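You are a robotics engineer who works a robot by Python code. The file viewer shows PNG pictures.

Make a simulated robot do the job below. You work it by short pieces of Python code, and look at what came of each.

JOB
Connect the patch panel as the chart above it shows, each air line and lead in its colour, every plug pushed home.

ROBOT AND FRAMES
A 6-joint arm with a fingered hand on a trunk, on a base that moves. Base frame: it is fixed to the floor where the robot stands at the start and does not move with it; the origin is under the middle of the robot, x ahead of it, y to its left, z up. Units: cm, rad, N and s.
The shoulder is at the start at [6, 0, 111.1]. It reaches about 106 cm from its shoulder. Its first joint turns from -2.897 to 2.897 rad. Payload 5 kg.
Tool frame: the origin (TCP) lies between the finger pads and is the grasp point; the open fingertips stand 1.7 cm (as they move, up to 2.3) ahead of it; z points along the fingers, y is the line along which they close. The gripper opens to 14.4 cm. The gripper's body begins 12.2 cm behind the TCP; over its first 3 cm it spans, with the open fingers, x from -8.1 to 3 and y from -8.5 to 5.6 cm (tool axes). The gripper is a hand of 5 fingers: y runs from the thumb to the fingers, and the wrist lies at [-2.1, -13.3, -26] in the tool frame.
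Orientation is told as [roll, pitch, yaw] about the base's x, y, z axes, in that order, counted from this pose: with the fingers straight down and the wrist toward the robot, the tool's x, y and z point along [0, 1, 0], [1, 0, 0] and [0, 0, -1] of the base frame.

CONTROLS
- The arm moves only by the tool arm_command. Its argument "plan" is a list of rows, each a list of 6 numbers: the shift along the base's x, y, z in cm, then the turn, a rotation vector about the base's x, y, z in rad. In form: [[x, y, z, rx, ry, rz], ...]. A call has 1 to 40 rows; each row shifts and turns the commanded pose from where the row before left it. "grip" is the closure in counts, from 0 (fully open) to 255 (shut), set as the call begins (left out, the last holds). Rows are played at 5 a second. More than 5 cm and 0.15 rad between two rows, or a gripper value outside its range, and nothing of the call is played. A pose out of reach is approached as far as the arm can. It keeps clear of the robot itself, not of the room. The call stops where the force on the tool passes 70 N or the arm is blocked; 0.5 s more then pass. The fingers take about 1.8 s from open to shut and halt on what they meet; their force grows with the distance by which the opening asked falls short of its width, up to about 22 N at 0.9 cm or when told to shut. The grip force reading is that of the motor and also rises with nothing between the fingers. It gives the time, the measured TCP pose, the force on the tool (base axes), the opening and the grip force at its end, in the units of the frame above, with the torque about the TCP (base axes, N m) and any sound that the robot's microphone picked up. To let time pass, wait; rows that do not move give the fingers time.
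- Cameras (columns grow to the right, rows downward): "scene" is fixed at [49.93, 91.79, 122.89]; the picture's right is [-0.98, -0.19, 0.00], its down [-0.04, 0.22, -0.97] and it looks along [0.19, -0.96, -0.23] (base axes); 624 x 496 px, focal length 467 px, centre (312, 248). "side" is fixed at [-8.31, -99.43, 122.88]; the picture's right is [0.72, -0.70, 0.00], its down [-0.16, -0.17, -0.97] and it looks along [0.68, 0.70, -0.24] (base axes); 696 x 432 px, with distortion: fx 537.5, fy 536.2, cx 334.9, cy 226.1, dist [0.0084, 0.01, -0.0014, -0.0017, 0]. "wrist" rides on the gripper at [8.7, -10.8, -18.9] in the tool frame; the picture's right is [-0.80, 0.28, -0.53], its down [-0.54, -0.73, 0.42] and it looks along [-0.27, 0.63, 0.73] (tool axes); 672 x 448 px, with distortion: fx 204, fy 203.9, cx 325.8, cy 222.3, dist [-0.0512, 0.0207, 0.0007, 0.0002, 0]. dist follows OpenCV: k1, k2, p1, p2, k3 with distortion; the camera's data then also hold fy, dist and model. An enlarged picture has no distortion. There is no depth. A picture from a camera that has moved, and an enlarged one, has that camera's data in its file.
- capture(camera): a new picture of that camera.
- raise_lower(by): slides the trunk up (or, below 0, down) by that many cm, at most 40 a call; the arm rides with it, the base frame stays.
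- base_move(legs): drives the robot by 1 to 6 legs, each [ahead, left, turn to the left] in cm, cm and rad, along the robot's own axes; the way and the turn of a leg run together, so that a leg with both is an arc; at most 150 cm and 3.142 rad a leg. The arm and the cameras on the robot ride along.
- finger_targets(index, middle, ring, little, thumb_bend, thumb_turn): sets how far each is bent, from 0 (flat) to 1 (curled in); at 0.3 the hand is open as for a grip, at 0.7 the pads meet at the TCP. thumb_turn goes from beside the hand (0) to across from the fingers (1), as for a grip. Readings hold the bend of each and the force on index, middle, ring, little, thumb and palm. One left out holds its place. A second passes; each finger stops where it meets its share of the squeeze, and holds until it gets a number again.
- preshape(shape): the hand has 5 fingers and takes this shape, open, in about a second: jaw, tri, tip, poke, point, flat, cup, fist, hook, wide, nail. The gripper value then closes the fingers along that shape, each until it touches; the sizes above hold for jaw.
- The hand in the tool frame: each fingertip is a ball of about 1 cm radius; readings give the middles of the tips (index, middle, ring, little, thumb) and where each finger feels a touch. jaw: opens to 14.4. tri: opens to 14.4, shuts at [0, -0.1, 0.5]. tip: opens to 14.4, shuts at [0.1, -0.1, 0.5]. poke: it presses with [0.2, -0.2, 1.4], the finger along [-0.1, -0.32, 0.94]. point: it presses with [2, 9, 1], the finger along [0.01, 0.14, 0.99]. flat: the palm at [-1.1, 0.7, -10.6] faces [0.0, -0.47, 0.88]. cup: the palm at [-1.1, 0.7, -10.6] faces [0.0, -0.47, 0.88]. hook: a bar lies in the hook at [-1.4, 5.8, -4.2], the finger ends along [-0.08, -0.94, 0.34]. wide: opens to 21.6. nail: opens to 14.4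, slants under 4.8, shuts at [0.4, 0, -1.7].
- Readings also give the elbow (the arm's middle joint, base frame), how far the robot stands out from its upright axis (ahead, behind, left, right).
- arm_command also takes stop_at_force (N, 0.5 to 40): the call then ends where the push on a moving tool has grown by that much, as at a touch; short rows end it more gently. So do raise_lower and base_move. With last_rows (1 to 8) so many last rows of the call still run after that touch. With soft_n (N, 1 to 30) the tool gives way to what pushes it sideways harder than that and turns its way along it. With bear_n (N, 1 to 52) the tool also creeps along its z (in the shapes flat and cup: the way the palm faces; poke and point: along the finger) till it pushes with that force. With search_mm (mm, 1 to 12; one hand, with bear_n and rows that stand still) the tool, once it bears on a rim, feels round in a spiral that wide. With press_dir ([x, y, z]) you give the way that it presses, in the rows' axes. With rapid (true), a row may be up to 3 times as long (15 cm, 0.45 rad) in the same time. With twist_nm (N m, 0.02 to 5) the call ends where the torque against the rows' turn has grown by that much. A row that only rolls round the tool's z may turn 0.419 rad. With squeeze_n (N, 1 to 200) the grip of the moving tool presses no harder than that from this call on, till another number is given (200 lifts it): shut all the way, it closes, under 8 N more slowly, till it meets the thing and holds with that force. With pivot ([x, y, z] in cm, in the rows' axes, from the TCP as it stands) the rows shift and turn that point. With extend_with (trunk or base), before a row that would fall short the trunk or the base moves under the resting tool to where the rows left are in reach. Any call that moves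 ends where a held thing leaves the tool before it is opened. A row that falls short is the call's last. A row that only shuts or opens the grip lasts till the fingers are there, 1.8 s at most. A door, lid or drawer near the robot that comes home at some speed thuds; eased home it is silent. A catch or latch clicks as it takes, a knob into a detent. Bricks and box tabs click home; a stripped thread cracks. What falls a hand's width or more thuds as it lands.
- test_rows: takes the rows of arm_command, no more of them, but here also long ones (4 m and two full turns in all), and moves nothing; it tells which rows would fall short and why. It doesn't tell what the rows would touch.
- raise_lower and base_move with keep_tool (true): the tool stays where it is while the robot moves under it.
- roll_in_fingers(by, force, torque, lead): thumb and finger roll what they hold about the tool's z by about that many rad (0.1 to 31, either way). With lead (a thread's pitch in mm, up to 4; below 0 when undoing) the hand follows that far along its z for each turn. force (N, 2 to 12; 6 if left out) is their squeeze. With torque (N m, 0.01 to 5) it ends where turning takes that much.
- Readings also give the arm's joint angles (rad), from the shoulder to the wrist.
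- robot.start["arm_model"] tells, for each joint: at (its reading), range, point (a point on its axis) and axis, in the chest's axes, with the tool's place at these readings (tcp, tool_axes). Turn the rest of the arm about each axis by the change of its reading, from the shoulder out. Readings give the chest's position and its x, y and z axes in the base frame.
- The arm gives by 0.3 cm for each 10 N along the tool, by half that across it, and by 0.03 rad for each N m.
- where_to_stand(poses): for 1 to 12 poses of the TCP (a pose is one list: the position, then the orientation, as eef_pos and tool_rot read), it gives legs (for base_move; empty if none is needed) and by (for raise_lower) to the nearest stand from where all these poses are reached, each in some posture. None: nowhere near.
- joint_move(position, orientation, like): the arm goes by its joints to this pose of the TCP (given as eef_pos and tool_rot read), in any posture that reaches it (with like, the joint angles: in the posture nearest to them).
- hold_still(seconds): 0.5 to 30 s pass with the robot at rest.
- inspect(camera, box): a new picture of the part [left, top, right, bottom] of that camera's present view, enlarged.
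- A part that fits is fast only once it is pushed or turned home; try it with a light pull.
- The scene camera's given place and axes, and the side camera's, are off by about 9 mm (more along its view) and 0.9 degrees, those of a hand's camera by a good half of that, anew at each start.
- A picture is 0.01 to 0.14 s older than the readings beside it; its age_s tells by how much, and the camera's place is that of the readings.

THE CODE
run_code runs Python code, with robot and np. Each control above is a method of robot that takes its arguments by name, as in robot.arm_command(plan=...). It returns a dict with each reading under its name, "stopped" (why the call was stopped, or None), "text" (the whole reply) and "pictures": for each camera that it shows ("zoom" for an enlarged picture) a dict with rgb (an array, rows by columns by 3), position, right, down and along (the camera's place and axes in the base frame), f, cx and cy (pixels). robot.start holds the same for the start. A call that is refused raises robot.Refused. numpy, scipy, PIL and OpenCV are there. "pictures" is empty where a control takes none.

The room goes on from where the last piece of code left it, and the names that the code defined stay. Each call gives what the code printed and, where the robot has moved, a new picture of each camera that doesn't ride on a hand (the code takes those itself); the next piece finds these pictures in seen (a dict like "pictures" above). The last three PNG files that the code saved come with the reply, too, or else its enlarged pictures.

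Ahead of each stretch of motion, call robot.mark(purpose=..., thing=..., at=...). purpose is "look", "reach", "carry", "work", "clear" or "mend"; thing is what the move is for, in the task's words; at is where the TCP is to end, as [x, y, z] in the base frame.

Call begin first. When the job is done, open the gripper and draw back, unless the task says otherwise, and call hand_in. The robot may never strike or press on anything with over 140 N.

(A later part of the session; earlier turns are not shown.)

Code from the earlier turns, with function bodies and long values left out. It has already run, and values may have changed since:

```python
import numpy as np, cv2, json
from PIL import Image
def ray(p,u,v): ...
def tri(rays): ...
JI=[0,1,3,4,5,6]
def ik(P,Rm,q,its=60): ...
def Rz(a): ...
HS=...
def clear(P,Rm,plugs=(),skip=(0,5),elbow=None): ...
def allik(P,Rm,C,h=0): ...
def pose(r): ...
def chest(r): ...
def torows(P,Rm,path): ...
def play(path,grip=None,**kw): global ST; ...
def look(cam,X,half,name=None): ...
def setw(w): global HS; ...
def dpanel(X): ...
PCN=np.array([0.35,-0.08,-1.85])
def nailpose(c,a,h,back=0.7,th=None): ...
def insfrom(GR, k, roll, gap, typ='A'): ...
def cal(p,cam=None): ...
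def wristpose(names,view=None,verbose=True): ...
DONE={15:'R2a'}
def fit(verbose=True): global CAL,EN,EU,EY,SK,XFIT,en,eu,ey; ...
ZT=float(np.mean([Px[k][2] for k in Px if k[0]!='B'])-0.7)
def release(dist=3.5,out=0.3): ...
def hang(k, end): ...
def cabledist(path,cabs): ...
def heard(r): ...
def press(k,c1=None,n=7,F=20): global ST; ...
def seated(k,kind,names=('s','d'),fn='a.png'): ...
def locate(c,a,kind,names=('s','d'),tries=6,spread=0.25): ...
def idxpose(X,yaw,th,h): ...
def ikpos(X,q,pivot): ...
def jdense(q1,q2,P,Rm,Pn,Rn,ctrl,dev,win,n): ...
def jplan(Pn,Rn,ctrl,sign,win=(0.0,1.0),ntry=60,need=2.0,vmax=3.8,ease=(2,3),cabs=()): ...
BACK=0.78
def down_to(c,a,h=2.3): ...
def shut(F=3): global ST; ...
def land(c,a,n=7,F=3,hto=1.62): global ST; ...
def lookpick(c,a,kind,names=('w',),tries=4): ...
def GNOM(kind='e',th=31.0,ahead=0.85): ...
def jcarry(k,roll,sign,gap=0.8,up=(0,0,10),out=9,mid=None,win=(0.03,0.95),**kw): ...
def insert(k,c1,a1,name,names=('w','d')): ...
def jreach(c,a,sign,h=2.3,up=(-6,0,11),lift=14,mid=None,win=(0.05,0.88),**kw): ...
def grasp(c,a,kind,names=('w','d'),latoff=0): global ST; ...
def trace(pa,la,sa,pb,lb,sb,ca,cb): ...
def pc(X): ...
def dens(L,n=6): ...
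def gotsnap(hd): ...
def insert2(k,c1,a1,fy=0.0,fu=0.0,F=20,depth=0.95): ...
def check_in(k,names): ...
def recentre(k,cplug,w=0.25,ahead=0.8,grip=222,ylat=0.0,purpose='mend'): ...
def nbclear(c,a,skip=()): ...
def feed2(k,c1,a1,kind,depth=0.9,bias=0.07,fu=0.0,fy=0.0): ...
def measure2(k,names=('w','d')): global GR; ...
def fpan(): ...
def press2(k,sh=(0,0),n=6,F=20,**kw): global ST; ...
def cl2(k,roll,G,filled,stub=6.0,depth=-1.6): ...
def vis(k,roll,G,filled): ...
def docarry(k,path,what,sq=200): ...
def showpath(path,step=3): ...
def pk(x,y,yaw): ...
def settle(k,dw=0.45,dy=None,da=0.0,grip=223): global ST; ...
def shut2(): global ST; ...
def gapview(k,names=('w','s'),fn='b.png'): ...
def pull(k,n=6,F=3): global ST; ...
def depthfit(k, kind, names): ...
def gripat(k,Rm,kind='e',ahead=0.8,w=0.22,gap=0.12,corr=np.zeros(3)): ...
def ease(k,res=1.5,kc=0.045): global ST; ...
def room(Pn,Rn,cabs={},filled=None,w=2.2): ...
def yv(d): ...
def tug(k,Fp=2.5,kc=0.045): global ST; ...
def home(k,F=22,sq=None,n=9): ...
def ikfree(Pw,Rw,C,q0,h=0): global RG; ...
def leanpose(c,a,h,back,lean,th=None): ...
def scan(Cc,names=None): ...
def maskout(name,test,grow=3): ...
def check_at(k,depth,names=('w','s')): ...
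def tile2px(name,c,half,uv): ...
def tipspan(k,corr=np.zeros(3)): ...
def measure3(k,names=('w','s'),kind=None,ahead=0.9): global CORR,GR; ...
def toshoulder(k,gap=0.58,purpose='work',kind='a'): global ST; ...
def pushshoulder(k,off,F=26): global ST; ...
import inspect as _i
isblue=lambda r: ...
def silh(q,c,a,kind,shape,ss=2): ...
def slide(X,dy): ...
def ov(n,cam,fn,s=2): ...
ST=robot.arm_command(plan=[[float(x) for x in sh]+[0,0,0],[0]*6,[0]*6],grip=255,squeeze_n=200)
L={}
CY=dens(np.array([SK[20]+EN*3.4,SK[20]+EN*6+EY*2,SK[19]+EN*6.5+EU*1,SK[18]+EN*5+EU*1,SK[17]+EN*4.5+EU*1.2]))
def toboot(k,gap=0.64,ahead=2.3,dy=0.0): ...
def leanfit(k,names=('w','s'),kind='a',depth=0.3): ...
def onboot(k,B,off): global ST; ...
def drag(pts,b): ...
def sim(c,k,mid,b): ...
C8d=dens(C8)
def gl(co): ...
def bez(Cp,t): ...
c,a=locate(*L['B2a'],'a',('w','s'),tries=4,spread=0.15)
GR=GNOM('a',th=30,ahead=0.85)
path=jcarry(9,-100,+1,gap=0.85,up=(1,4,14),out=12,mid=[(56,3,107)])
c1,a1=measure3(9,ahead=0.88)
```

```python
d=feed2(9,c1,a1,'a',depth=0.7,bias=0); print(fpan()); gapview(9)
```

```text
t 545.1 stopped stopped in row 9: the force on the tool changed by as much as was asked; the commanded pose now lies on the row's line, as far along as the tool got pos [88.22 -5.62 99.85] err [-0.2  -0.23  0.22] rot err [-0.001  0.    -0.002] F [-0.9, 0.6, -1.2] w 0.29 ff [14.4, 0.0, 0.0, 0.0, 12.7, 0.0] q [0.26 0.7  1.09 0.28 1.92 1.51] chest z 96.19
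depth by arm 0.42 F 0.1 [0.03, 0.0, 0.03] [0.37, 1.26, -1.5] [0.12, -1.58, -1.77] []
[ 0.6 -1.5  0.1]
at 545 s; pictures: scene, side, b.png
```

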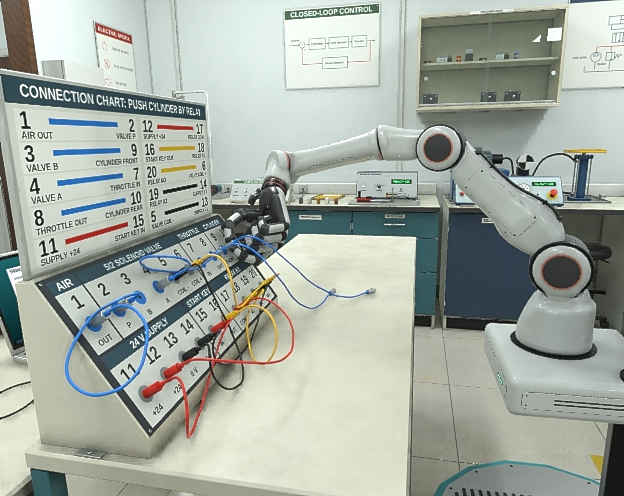

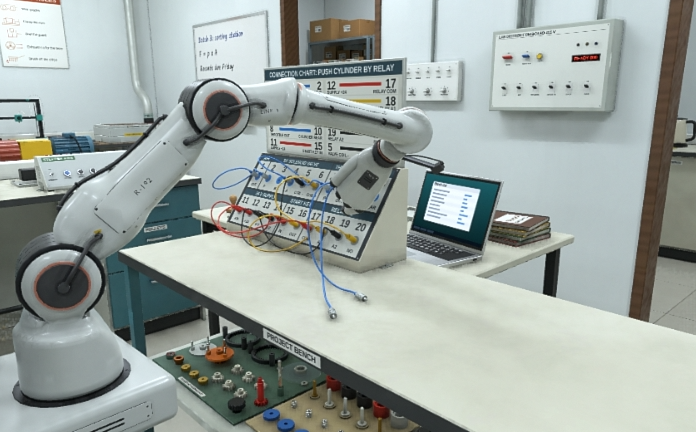

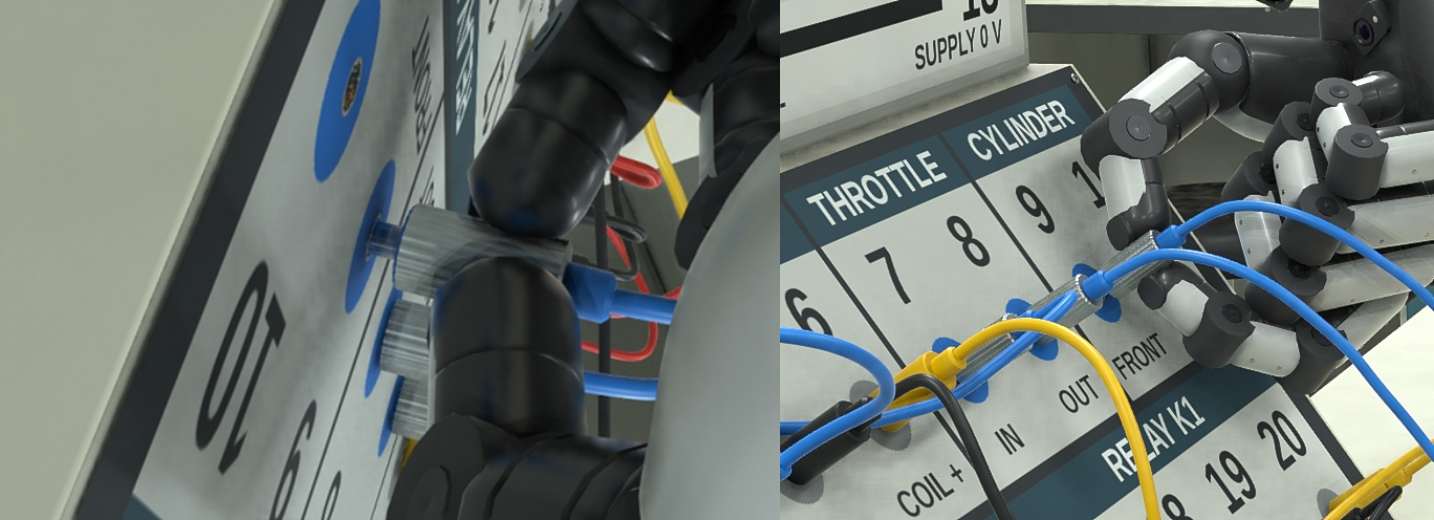

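```python
off=toboot(9)
X=SK[9]+EN*2;look('wrist',X,4,'w');look('wrist',SK[9]-EY*7,6,'w_b');CORR=wristpose(['w','w_b'])[:3];look('scene',X,4,'s')
B=leanfit(9);tipspan(9,CORR)
```

```text
t 546.4 stopped None pos [ 86.89  -4.45 100.9 ] err [-0.03  0.16  0.1 ] rot err [-0.001  0.    -0.005] F [-0.3, 0.6, 0.1] w 1.82 ff [0.0, 0.0, 0.0, 0.1, 0.0, 0.0] q [0.25 0.63 1.16 0.3  1.89 1.52] chest z 96.2
off [0.16 0.06 0.09] [ 0.6 -0.1  0.3]
wrist rings [6, 7, 8, 9, 10, 15, 16, 7, 8, 9, 10, 16, 17, 18, 19] corr [ 0.232  0.138  0.133 -0.001  0.002  0.001] res 0.024875594307832705
[(73, [0.5, -0.38, 0.01]), (73, [0.51, -0.38, 0.01]), (73, [0.49, -0.38, 0.01]), (73, [0.52, -0.38, 0.01]), (73, [0.52, -0.39, 0.01])]
boot [ 0.51 -0.39  3.55]
    [ 0.73 -1.89  4.12]    [-0.11  2.04  4.17]
at 547 s; pictures: scene, side, a.png
```

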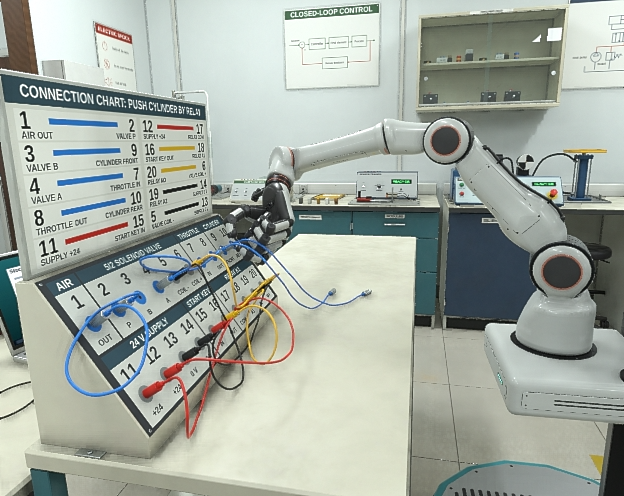

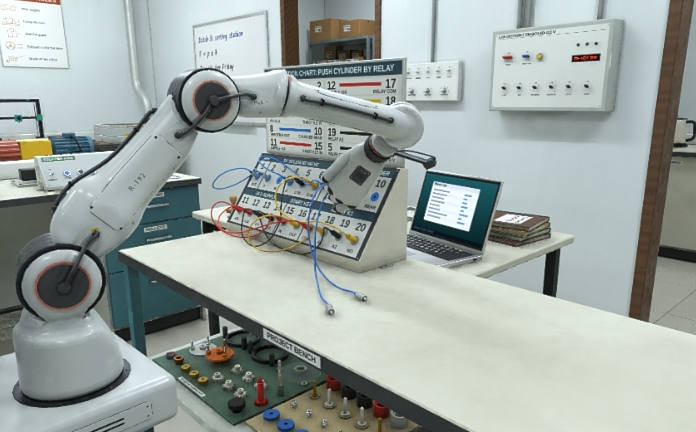

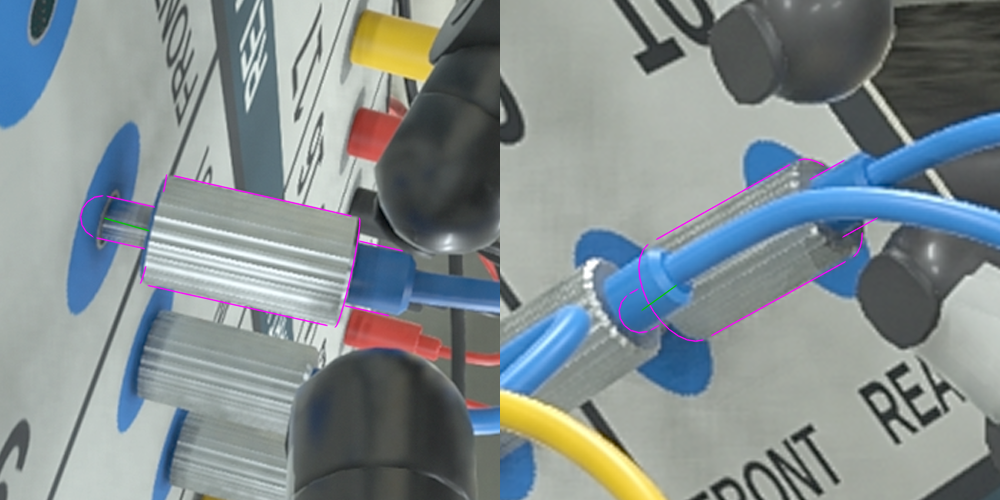

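```python
onboot(9,np.array([0.4,B[1],B[2]]),off);gapview(9)
```

```text
shut 0.34 [9.9, 0.0, 0.0, 0.0, 9.3, 0.0] [0.1 0.2 1.1] [0.51, 1.06, -1.63] [0.25, -1.3, -1.81]
    [ 0.59 -1.1   4.  ]    [0.13 1.22 4.27]    [ 0.46 -0.44  3.99]    [0.32 0.3  3.92]
at 548 s; pictures: scene, side, b.png
```

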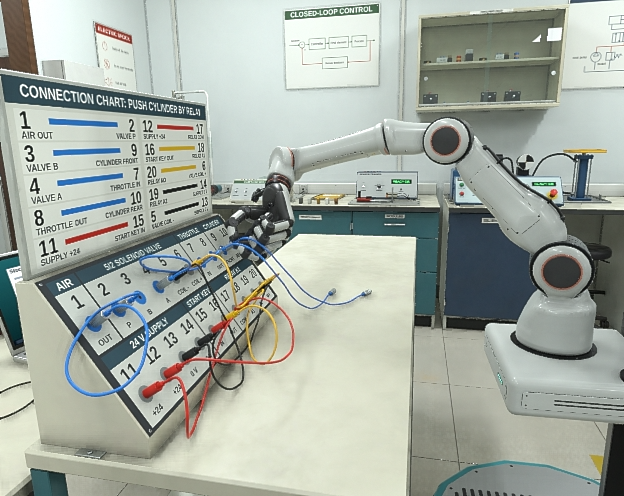

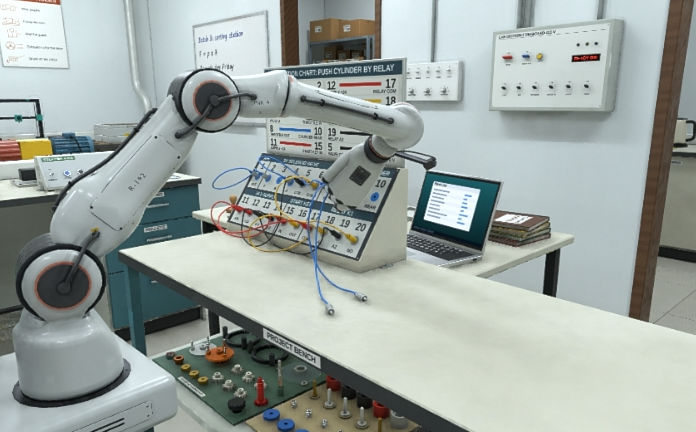

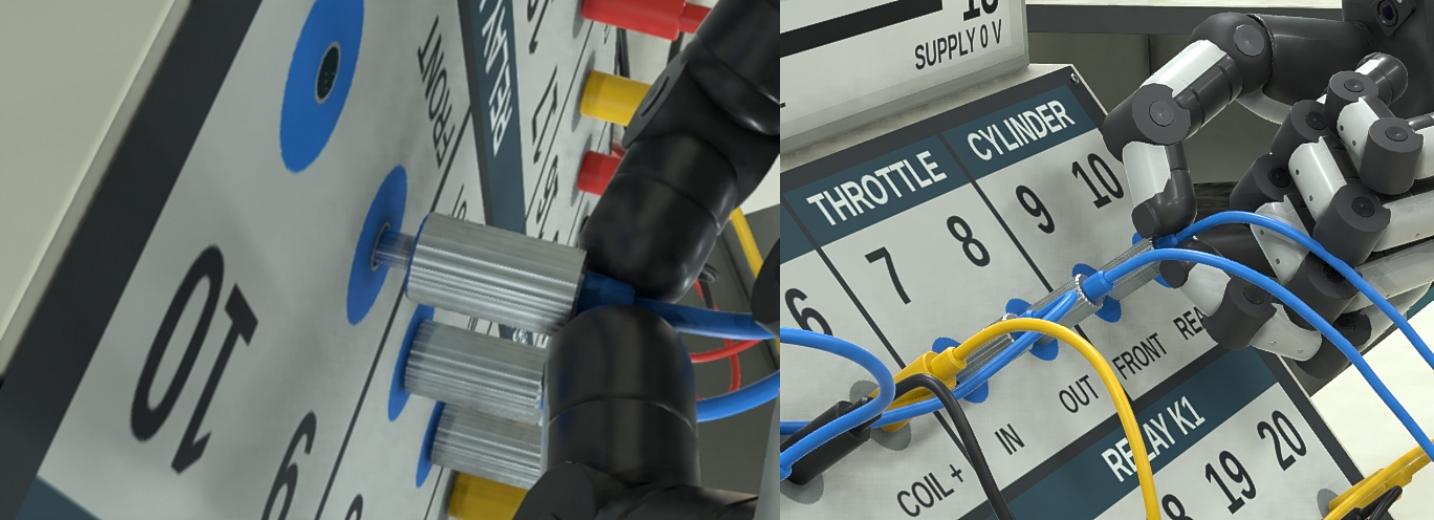

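```python
hd=press2(9,(-0.45,0.12),n=10,F=27,grip=255,squeeze_n=15);tipspan(9,CORR)
ok=gotsnap(hd);print('snap',ok)
if ok: tug(9,Fp=1.0,kc=0.055)
gapview(9)
```

```text
press: F(y,u,n) [ 3.4 -4.9 25.7] moved [-0.36  0.34 -0.94] ff 27.6 11.3 w 0.46 [0.46, 1.15, -1.57] [0.09, -1.2, -1.95] stopped None ['heard: snap']
    [ 0.33 -0.84  3.09]    [-0.26  1.45  3.55]    [ 0.29 -0.37  2.62]    [0.04 0.64 3.13]
snap True
tug: F [ 2.   2.3 -2.8] moved 0.24 []
at 551 s; pictures: scene, side, b.png
```

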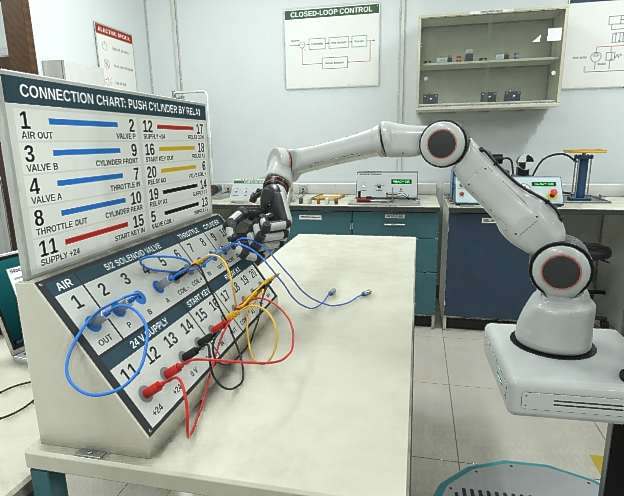

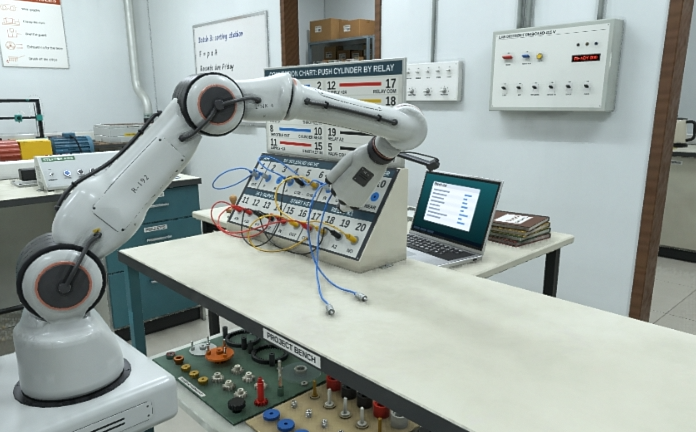

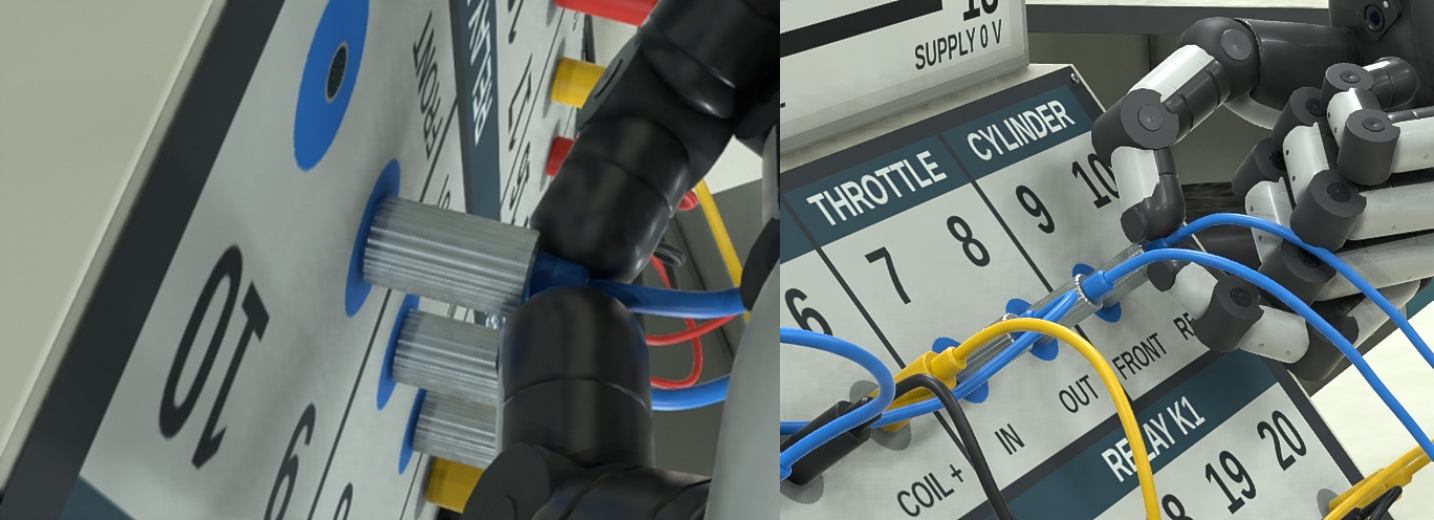

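```python
release(dist=3.4,out=0.2);DONE[9]='B2a';gapview(9,fn='c.png')
X=np.array([70,-14,92.])
ps_=look('scene',X,19,'s');pd_=look('side',X,19,'d')
Image.fromarray(cv2.resize(ps_['rgb'],None,fx=2,fy=2)).save('a.png');Image.fromarray(cv2.resize(pd_['rgb'],None,fx=2,fy=2)).save('b.png')
```

```text
t 554.2 stopped None pos [ 84.14  -7.27 102.1 ] err [-0.23  0.11  0.06] rot err [ 0.001  0.001 -0.   ] F [-0.8, -0.4, 0.2] w 2.45 ff [0.1, 0.0, 0.0, 0.0, 0.0, 0.1] q [0.3  0.57 1.23 0.26 1.95 1.46] chest z 96.1
at 554 s; pictures: scene, side, c.png, a.png, b.png
```

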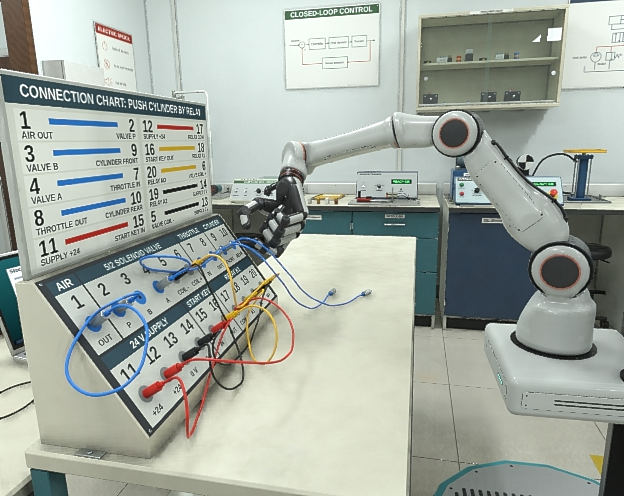

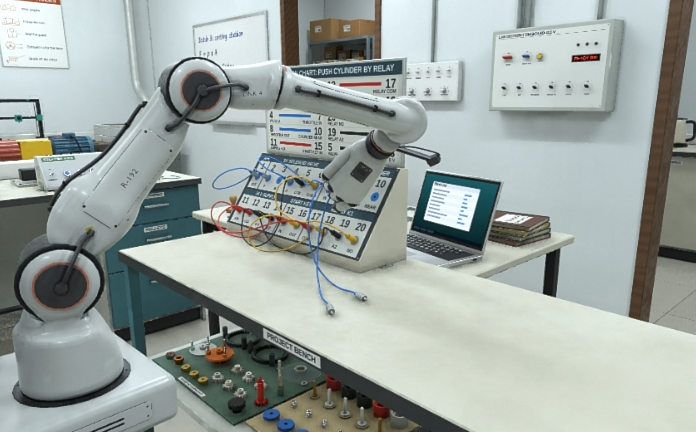

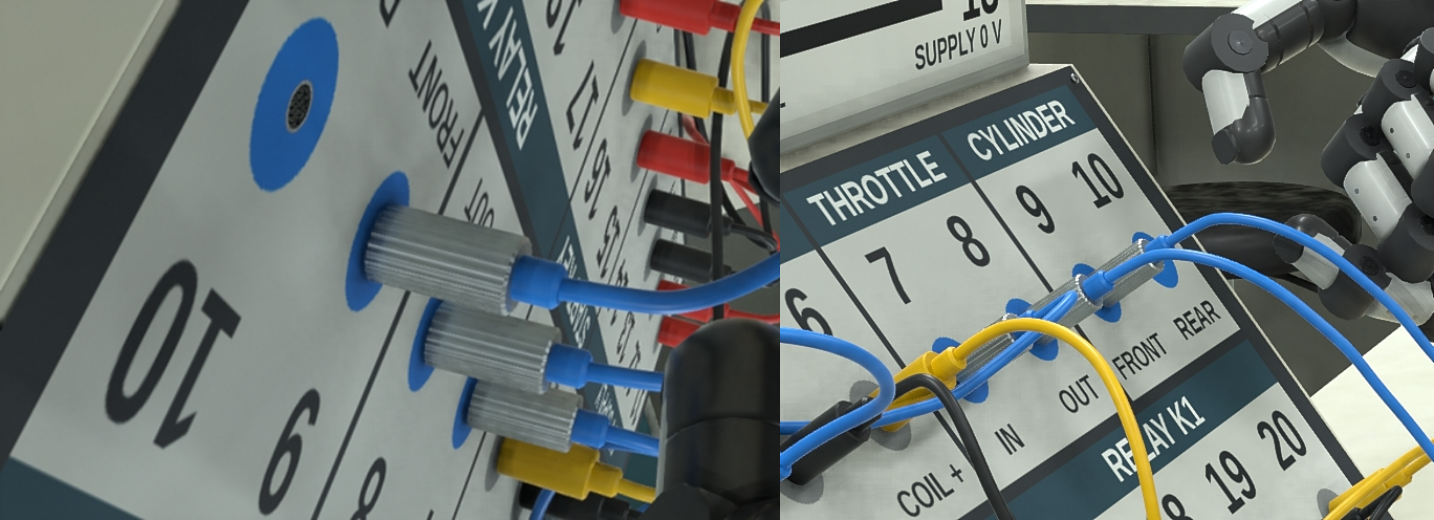

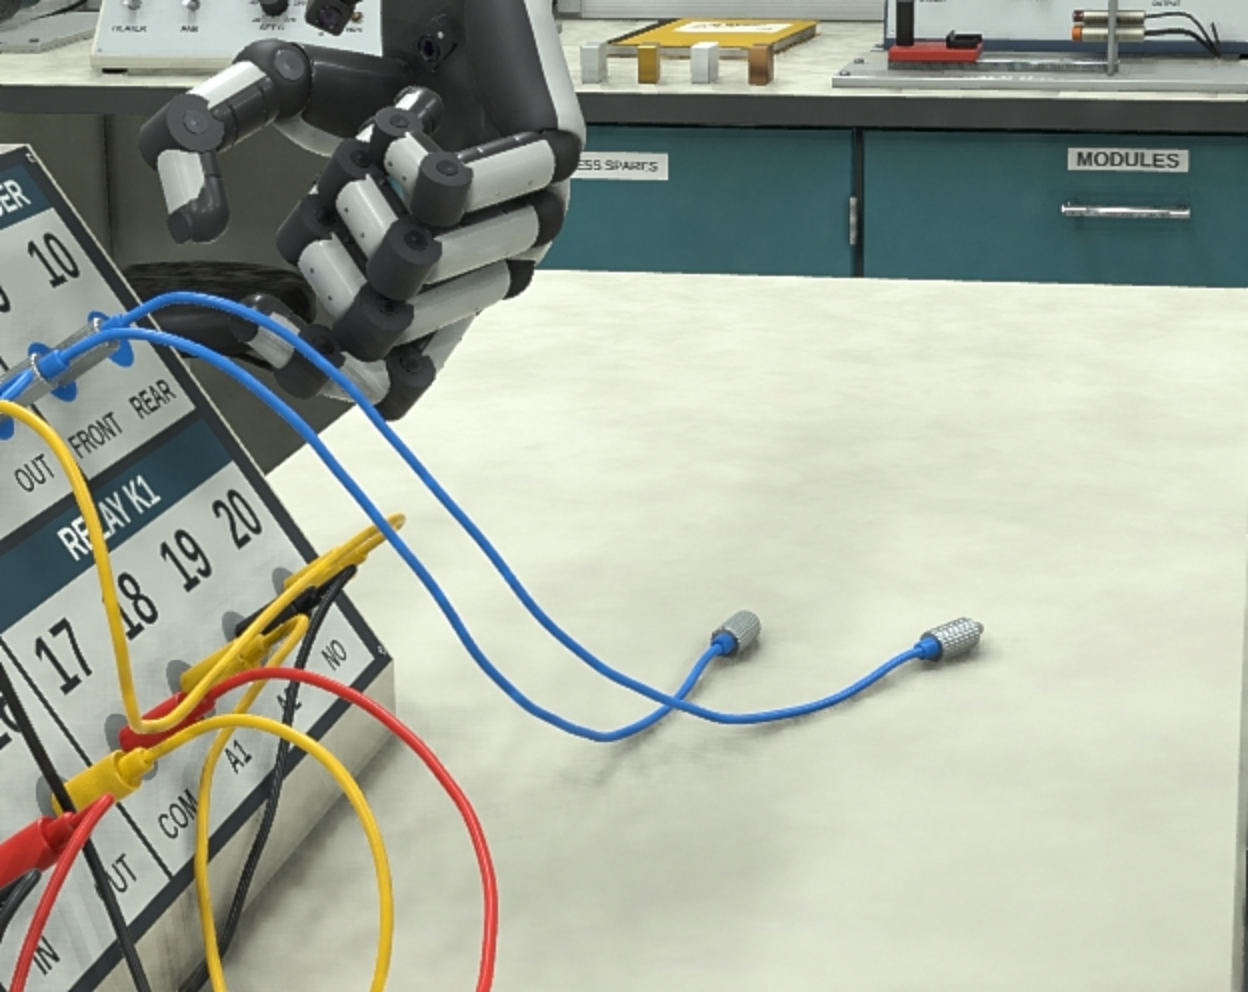

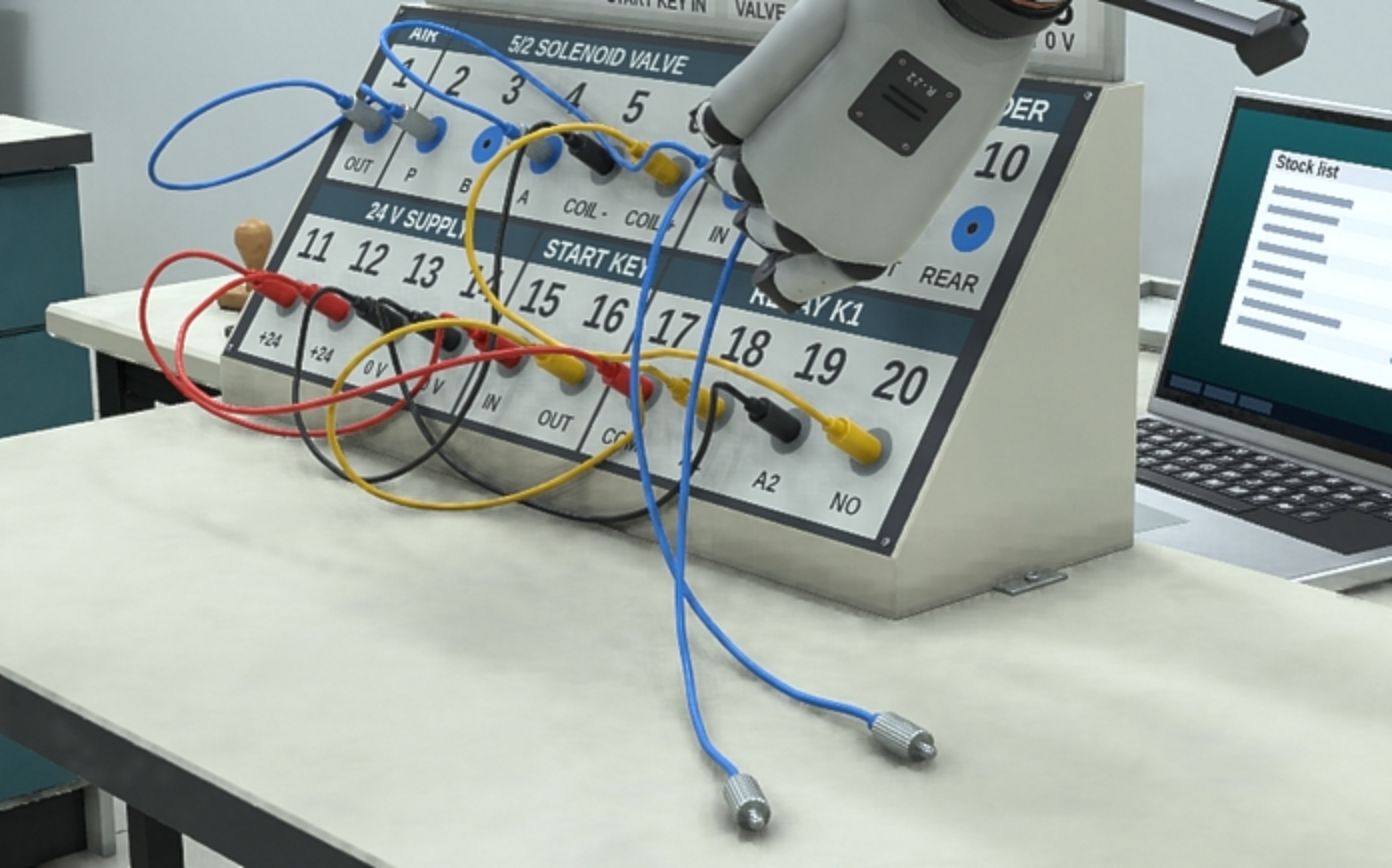

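```python
la=[(250,315),(310,357),(380,420),(440,495),(500,565),(550,630),(610,675),(680,705),(740,719),(810,706),(870,680),(920,652)]
lb=[(742,235),(722,285),(705,345),(692,420),(684,500),(680,580),(683,650),(693,710),(705,745),(732,772)]
C9=trace(ps_,la[1:],2,pd_,lb,2,'scene','side');C9=np.vstack([SK[9]+EN*3.4,SK[9]+EN*6-EU*0.5,C9]);print(C9.round(1))
X0=tri([ray(cal(ps_,'scene'),955/2,637/2),ray(cal(pd_,'side'),747/2,800/2)])[0];print(X0)
L['B2b']=locate(np.r_[X0[:2],ZT+0.7],yv(-122),'a',('s','d'),tries=8,spread=0.3);Image.open('a.png').save('c.png')
X=SK[4]+EN*6+EU*2
ps4=look('scene',X,11,'s');pd4=look('side',X,12,'d')
Image.fromarray(cv2.resize(ps4['rgb'],None,fx=2,fy=2)).save('a.png');Image.fromarray(cv2.resize(pd4['rgb'],None,fx=2,fy=2)).save('b.png')
```

```text
[[ 87.   -6.2 100.6]
 [ 84.6  -6.2 101.7]
 [ 79.8  -6.1  99.2]
 [ 77.7  -7.   97. ]
 [ 75.7  -7.7  94.1]
 [ 73.8  -8.8  91.3]
 [ 72.2 -10.   88.4]
 [ 70.3 -11.8  86.1]
 [ 68.1 -14.3  84.2]
 [ 66.1 -16.8  82.8]
 [ 63.7 -20.   82.3]
 [ 61.6 -22.7  82.7]
 [ 59.8 -24.5  83.5]]
[ 58.512 -28.295  82.829]
plug [ 58.685 -28.162  82.695] [-0.543 -0.84   0.   ] yaw -122.9 score 68
at 554 s; pictures: c.png, a.png, b.png
```

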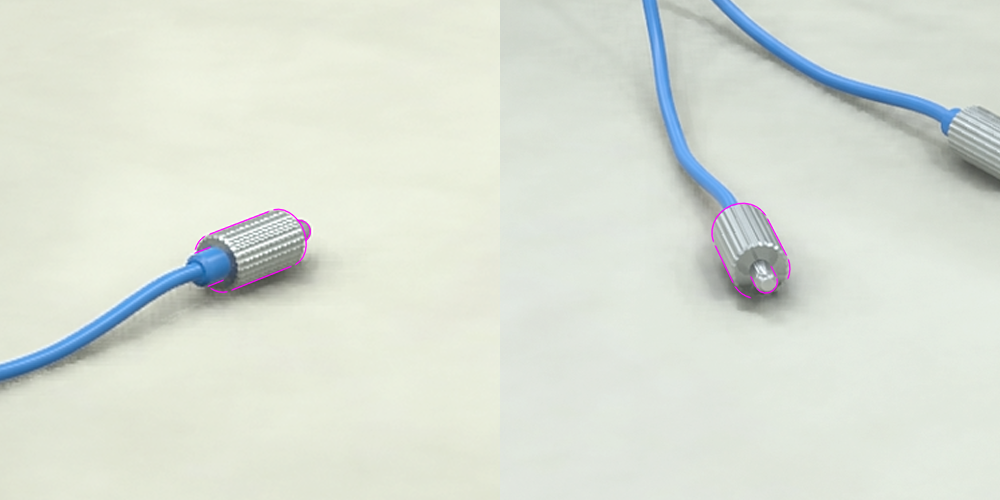

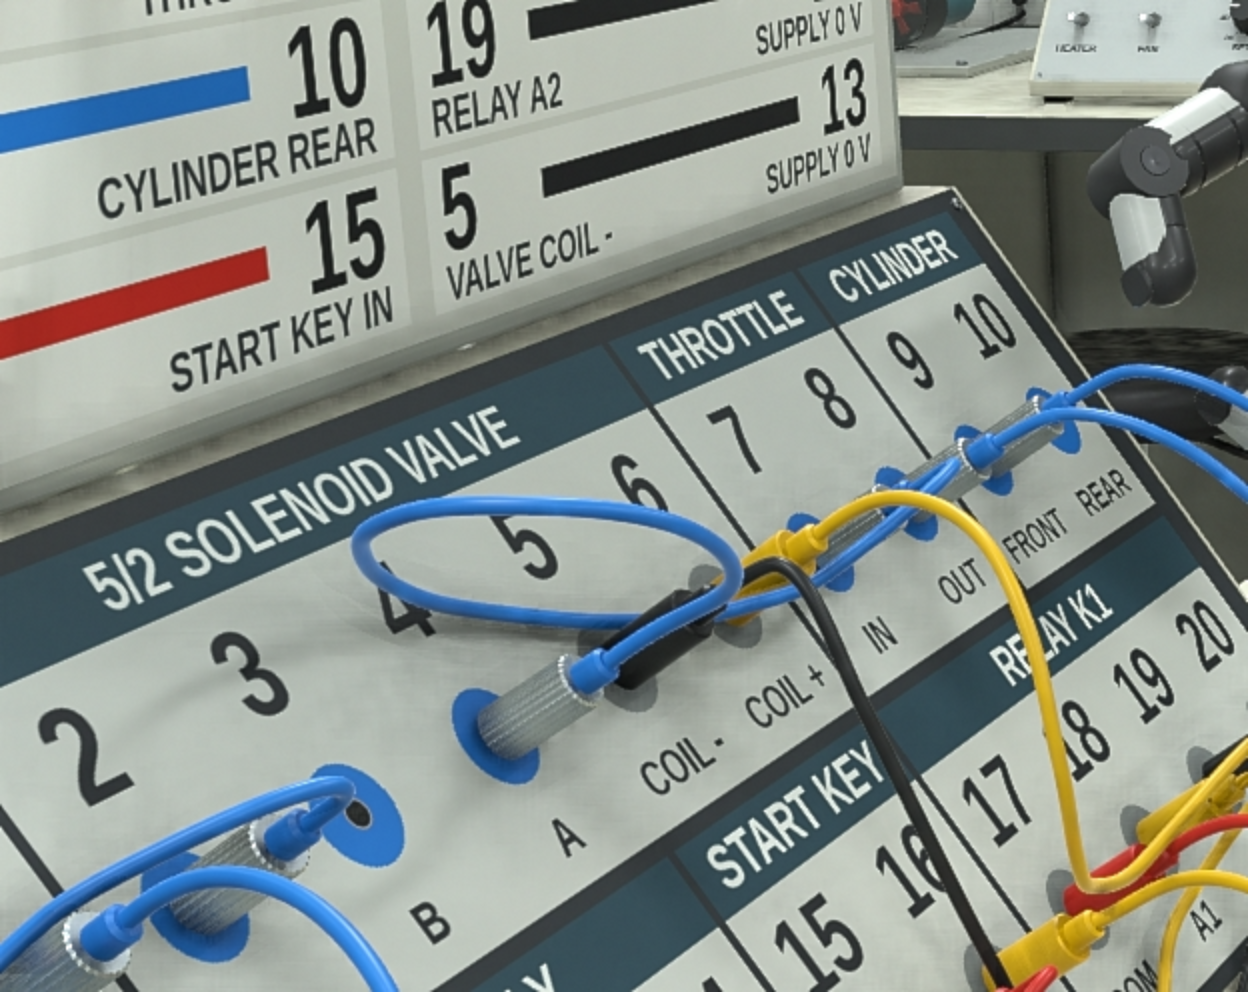

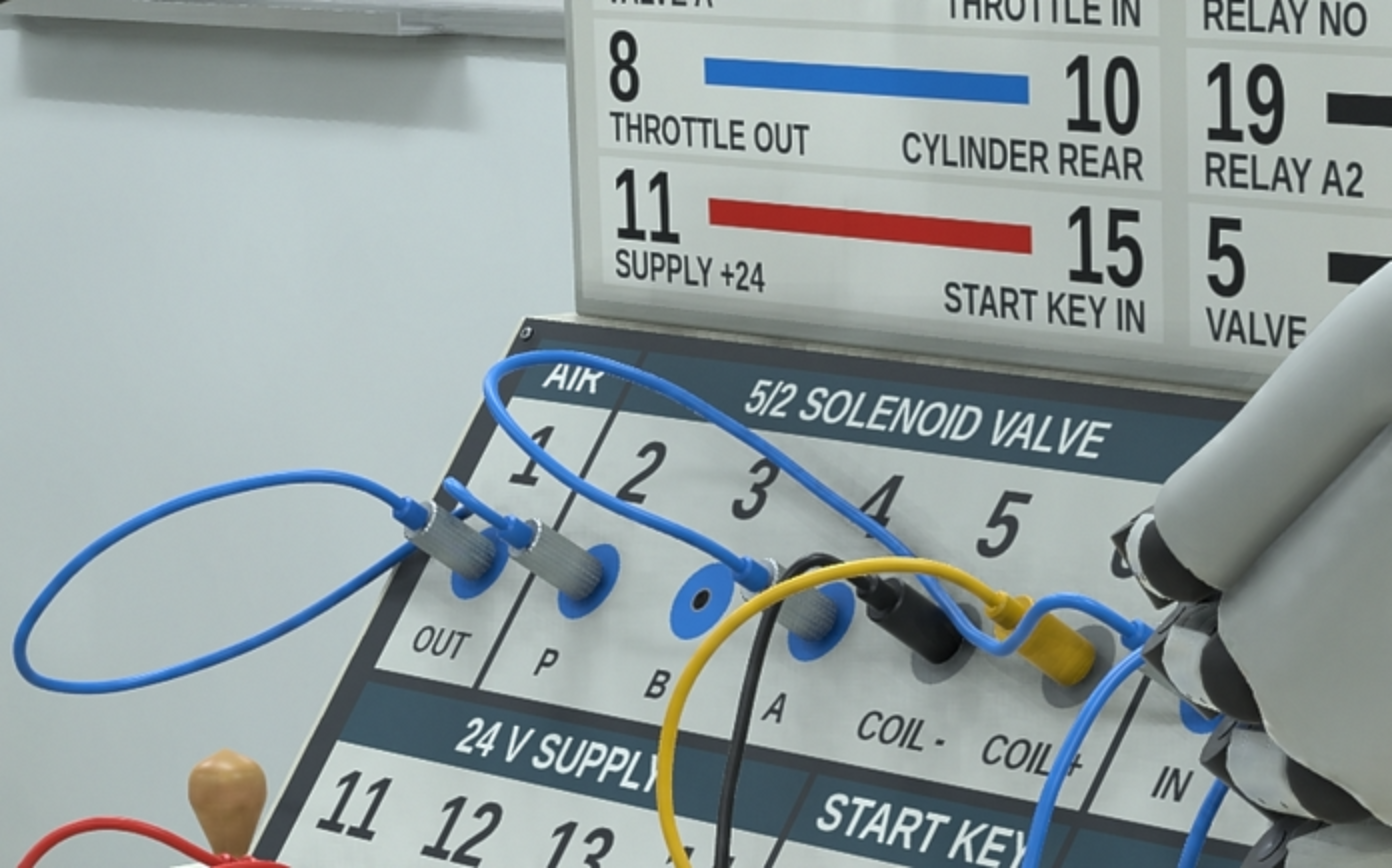

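```python
la=[(612,655),(660,627),(705,606),(733,585),(733,558),(700,533),(640,513),(560,504),(480,502),(410,509),(365,532),(360,560),(385,585),(430,602),(500,614),(570,622),(640,622)]
lb=[(738,563),(700,540),(650,517),(590,492),(540,458),(503,420),(490,390),(510,365),(560,356),(620,370),(690,402),(760,447),(830,497),(900,548),(935,590),(965,630),(995,648)]
C47=trace(ps4,la,2,pd4,lb,2,'scene','side')
for x in C47: d=x-SK[3];print(np.round([d@EY,d@EU,d@EN],1))
GR=GNOM('a',th=29,ahead=0.88)
for roll in (-125,-115,-100):
    Pi,Ri=insfrom(GR,3,roll,-0.3);setw(1.2);Xs=Pi+HS[:,:3]@Ri.T-SK[3]
    cl2(3,roll,GR,list(DONE));print('   ',room(Pi,Ri,{'47':dens(C47)},w=1.2))
    if roll==-100:
        for i,x in enumerate(Xs[:26]): print(i,np.round([x@EY,x@EU,x@EN],1),HS[i,3],end=' | ')
```

```text
[-5.8 -0.1  3.6]
[-5.9 -0.2  4.9]
[-6.7 -0.4  5.7]
[-6.  -0.5  7. ]
[-3.1 -0.2  9.1]
[-1.6  0.5  9.8]
[-0.2  1.4  9.7]
[0.7 2.5 8.9]
[1.  3.5 7.7]
[1.9 4.  6.8]
[2.7 4.2 6.2]
[-1.1  4.3  3.1]
[-3.   3.9  1.8]
[-5.   3.2  1.1]
[-8.   2.4  0.4]
[-10.    1.4   0.4]
[-11.9   0.6   0.8]
3 -125 cam 0.2/4.4 table 10.7 {14: (1.8, 1.1, 4), 5: (0.6, -0.3, 8), 7: (0.7, 1.2, 27), 4: (0.8, 0.9, 7), 6: (3.8, 1.4, 24)} [-0.24  0.64  1.41  1.23  1.13  1.76]
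    panel 1.5(27) | 14: 2.3 stub 1.3(4) | 5: 1.2 stub -0.1(8) | 7: 0.9 stub 1.3(27) | 4: 1.2 stub 0.9(7) | 47 [(6, 0.1), (8, 0.2), (16, 0.2)]
3 -115 cam 0.2/4.4 table 11.2 {5: (0.7, -1.5, 9), 7: (-0.6, -0.2, 27), 4: (1.4, 1.2, 8), 6: (3.1, 1.0, 24), 8: (0.7, 1.2, 27)} [-0.23  0.68  1.26  0.95  1.21  1.91]
    panel 1.5(27) | 5: 1.2 stub -0.2(9) | 7: -0.5 stub -0.1(27) | 4: 1.8 stub 1.3(8) | 8: 0.9 stub 1.2(27) | 47 [(6, -0.3), (16, 0.1), (13, 0.4)]
3 -100 cam 0.2/4.4 table 11.5 {5: (1.7, -0.5, 22)} [-0.24  0.78  0.97  0.54  1.43  2.04]
    panel 1.5(27) | 5: 2.3 stub 0.4(22) | 47 [(6, -0.8), (16, 0.1), (13, 0.1)]
0 [-0.2 -1.7  2.7] 0.9 | 1 [-0.3 -4.3  2.9] 1.15 | 2 [-2.5 -6.8  4.2] 1.25 | 3 [-5.2 -6.6  5.4] 1.3 | 4 [-8.3 -6.3  6.7] 1.5 | 5 [-1.   1.4  2.8] 0.95 | 6 [-2.   4.5  3.1] 1.35 | 7 [-6.4  4.7  5.4] 1.6 | 8 [-8.5  3.2  6.7] 2.2 | 9 [-11.1   2.7   8.1] 2.2 | 10 [-1.5 -4.6  5.8] 1.25 | 11 [-2.  -1.1  5.6] 1.2 | 12 [-0.9 -3.6  8.1] 1.25 | 13 [-2.  -0.4  8.1] 1.2 | 14 [-1.4 -2.1  8. ] 1.1 | 15 [-1.2 -2.1 11.2] 1.25 | 16 [-2.7  0.6 10.8] 1.2 | 17 [-3.2 -2.7 12.3] 1.2 | 18 [-5.1 -3.4 13.5] 1.5 | 19 [-5.8 -5.1 10.9] 1.5 | 20 [-7.1 -6.2  8.9] 1.5 | 21 [-8.1 -0.4 13.5] 2.6 | 22 [-11.2  -2.1   8.5] 2.6 | 23 [-12.9   2.3  12. ] 4.2 | 24 [-15.7   4.8  13.1] 4.6 | 25 [-18.8   7.1  14.5] 5.3 |
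at 554 s; pictures: none, as the robot has not moved
```

```python
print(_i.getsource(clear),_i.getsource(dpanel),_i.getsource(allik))
C,h=chest(ST)
for roll in (20,40,55,70,80,90,100,115):
    Pi,Ri=insfrom(GR,3,roll,-0.9)
    print(roll,room(Pi,Ri,w=1.2),'clear',np.round(clear(Pi,Ri,list(DONE)),1))
    for dy in (0,15,30):
        print('     dy',dy,[s[JI].round(2).tolist() for s in allik(Pi,Ri,C+[0,dy,0],h)])
for yw in (-112,-118,-123):
    Pn,Rn=nailpose(L['B2b'][0],yv(yw),1.4,BACK);print(yw,[s[JI].round(2).tolist() for s in allik(Pn,Rn,C,h)])
```

```text
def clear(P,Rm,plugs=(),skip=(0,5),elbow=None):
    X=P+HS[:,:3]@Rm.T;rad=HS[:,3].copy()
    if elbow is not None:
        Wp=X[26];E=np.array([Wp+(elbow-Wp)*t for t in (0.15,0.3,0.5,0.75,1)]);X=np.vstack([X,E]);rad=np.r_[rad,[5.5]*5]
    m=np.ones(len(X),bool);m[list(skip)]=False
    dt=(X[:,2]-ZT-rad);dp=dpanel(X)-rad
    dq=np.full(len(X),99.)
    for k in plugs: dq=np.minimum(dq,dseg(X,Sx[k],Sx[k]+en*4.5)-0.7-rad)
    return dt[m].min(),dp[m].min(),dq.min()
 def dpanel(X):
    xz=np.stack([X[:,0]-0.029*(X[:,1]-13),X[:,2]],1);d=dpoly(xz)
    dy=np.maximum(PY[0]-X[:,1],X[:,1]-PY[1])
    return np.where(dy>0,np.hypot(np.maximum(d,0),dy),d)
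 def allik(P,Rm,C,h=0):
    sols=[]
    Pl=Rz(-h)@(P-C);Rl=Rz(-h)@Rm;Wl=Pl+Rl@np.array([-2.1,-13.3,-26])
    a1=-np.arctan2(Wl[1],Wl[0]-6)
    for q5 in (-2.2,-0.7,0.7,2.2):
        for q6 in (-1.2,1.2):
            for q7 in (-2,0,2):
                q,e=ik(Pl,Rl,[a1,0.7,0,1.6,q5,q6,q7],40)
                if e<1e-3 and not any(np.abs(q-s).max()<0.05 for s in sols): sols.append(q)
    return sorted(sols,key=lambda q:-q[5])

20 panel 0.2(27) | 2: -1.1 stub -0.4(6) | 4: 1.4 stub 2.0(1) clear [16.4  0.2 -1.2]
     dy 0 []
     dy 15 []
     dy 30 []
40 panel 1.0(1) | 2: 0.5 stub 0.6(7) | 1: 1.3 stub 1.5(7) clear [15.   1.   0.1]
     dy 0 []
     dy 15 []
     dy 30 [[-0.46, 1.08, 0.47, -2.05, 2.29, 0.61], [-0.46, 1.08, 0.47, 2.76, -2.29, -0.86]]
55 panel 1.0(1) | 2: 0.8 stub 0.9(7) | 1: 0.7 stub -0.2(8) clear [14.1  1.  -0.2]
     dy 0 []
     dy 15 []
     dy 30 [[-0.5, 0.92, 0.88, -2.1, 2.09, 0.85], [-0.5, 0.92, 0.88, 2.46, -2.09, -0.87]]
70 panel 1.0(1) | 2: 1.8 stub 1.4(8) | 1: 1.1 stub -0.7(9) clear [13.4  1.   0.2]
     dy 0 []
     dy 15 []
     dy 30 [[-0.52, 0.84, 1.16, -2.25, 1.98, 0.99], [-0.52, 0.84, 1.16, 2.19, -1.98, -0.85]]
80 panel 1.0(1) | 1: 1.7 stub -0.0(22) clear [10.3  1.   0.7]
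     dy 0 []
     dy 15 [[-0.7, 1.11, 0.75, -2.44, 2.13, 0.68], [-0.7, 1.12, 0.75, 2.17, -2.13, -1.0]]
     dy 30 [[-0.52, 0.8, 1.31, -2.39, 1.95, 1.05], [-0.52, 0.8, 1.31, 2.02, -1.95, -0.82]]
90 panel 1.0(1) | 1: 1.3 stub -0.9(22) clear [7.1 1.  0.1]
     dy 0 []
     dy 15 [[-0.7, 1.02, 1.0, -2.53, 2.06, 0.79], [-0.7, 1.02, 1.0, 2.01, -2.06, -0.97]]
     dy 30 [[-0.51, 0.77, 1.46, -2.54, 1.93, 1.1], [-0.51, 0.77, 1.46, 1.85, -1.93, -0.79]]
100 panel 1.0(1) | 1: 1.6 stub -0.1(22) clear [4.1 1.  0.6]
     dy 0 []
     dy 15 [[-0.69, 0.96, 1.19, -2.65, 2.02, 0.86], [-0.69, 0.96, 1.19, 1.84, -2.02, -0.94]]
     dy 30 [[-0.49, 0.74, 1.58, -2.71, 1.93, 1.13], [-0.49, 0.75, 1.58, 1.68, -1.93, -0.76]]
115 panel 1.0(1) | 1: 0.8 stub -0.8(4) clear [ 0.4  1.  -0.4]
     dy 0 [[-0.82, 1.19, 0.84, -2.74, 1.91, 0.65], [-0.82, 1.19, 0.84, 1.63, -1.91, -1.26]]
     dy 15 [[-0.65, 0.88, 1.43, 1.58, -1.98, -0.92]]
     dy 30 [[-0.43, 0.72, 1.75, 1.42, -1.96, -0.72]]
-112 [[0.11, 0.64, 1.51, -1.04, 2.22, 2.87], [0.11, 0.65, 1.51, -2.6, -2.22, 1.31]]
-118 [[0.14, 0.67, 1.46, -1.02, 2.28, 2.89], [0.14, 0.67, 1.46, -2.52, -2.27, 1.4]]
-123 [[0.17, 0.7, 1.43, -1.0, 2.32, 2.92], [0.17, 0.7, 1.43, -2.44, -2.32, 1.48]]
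at 554 s; pictures: none, as the robot has not moved
```

```python
def q1(Pn,Rn,Cc,seed):
    Pl=Rz(-h)@(Pn-Cc);Rl=Rz(-h)@Rn;Wl=Pl+Rl@np.array([-2.1,-13.3,-26]);a1_=-np.arctan2(Wl[1],Wl[0]-6)
    q_,e_=ik(Pl,Rl,[a1_,0.7,0,1.3]+list(seed),60);return q_[JI].round(2).tolist() if e_<1e-3 else None
print(ST.get('stands out'),[k for k in ST.keys()])
for dy in (12,15,18):
  for dz in (0,-6):
    Cc=C+[0,dy,dz];print('dy',dy,'dz',dz)
    print('   B2b',q1(*nailpose(L['B2b'][0],yv(-120),1.4,BACK),Cc,(-1,2.3,2.7)),' B4b',q1(*nailpose(L['B4b'][0],yv(-102),1.4,BACK),Cc,(-1.2,2.3,2.5)))
    print('   S3 ',[q1(*insfrom(GR,3,r_,-1.2),Cc,(-2.4,2.0,0.8)) for r_ in (80,90,100)])
    print('   S10',[q1(*insfrom(GR,10,r_,-1.2),Cc,(0.3,1.9,1.5)) for r_ in (-100,-110,-120)])
for r_ in (-100,-110,-120):
    Pi,Ri=insfrom(GR,10,r_,-0.9);print(r_,room(Pi,Ri,{'Y':CY},w=1.2),np.round(clear(Pi,Ri,list(DONE)),1))
```

```text
[77.7, 31.9, 31.9, 31.9] ['stopped', 'text', 't', 'eef_pos', 'tool_rot', 'force', 'moment', 'width', 'grip_force', 'shape', 'bend', 'finger forces', 'fingertips', 'joint angles', 'elbow', "joints allow a turn about the tool's z of", 'trunk travel left (down, up)', 'robot x, y, heading', 'stands out', 'chest position', 'chest axes', 'pictures']
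dy 12 dz 0
   B2b [0.33, 0.76, 1.31, -1.17, 2.32, 2.71]  B4b [0.22, 0.89, 1.08, -1.34, 2.36, 2.47]
   S3  [[-0.72, 1.27, 0.48, -2.46, 2.14, 0.54], [-0.73, 1.11, 0.83, -2.53, 2.07, 0.7], [-0.72, 1.03, 1.06, -2.64, 2.02, 0.79]]
   S10 [[0.49, 1.07, 0.45, -0.08, 2.49, 1.21], [0.52, 0.95, 0.75, 0.19, 2.27, 1.3], [0.54, 0.88, 0.96, 0.4, 2.15, 1.34]]
dy 12 dz -6
   B2b [0.33, 0.7, 1.27, -1.33, 2.52, 2.53]  B4b [0.22, 0.84, 1.03, -1.5, 2.55, 2.28]
   S3  [[-0.72, 1.26, 0.34, -2.46, 2.11, 0.42], [-0.73, 1.05, 0.81, -2.52, 2.04, 0.63], [-0.72, 0.95, 1.06, -2.62, 1.97, 0.74]]
   S10 [None, [0.52, 0.97, 0.58, 0.13, 2.42, 1.34], [0.54, 0.85, 0.86, 0.37, 2.23, 1.41]]
dy 15 dz 0
   B2b [0.38, 0.79, 1.26, -1.21, 2.33, 2.66]  B4b [0.26, 0.92, 1.04, -1.37, 2.36, 2.43]
   S3  [[-0.69, 1.13, 0.73, -2.44, 2.12, 0.68], [-0.69, 1.03, 0.98, -2.53, 2.06, 0.79], [-0.68, 0.97, 1.18, -2.65, 2.01, 0.86]]
   S10 [None, [0.55, 1.05, 0.58, 0.11, 2.4, 1.27], [0.58, 0.95, 0.84, 0.34, 2.23, 1.32]]
dy 15 dz -6
   B2b [0.38, 0.73, 1.21, -1.37, 2.53, 2.47]  B4b [0.26, 0.86, 0.99, -1.53, 2.54, 2.23]
   S3  [[-0.69, 1.08, 0.68, -2.44, 2.1, 0.58], [-0.69, 0.96, 0.96, -2.51, 2.02, 0.71], [-0.68, 0.88, 1.18, -2.62, 1.96, 0.8]]
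   S10 [None, None, [0.58, 0.93, 0.72, 0.31, 2.33, 1.39]]
dy 18 dz 0
   B2b [0.42, 0.83, 1.2, -1.26, 2.35, 2.6]  B4b [0.3, 0.95, 0.98, -1.4, 2.36, 2.38]
   S3  [[-0.66, 1.04, 0.9, -2.42, 2.09, 0.77], [-0.66, 0.97, 1.1, -2.52, 2.04, 0.86], [-0.65, 0.91, 1.28, -2.65, 2.0, 0.92]]
   S10 [None, None, [0.61, 1.04, 0.68, 0.28, 2.34, 1.31]]
dy 18 dz -6
   B2b [0.42, 0.77, 1.15, -1.42, 2.55, 2.4]  B4b [0.3, 0.9, 0.93, -1.56, 2.55, 2.18]
   S3  [[-0.66, 0.98, 0.85, -2.42, 2.07, 0.68], [-0.66, 0.89, 1.09, -2.51, 2.0, 0.79], [-0.65, 0.82, 1.27, -2.63, 1.95, 0.86]]
   S10 [None, None, [0.61, 1.05, 0.51, 0.25, 2.45, 1.38]]
-100 panel 1.0(1) | Y [(2, 4.4), (3, 6.2), (10, 6.4)] [11.9  1.   3.9]
-110 panel 1.0(1) | Y [(2, 3.7), (3, 4.8), (10, 6.1)] [11.6  1.   3.1]
-120 panel 1.0(1) | Y [(2, 3.4), (3, 3.5), (4, 5.4)] [11.5  1.   2.8]
at 554 s; pictures: none, as the robot has not moved
```

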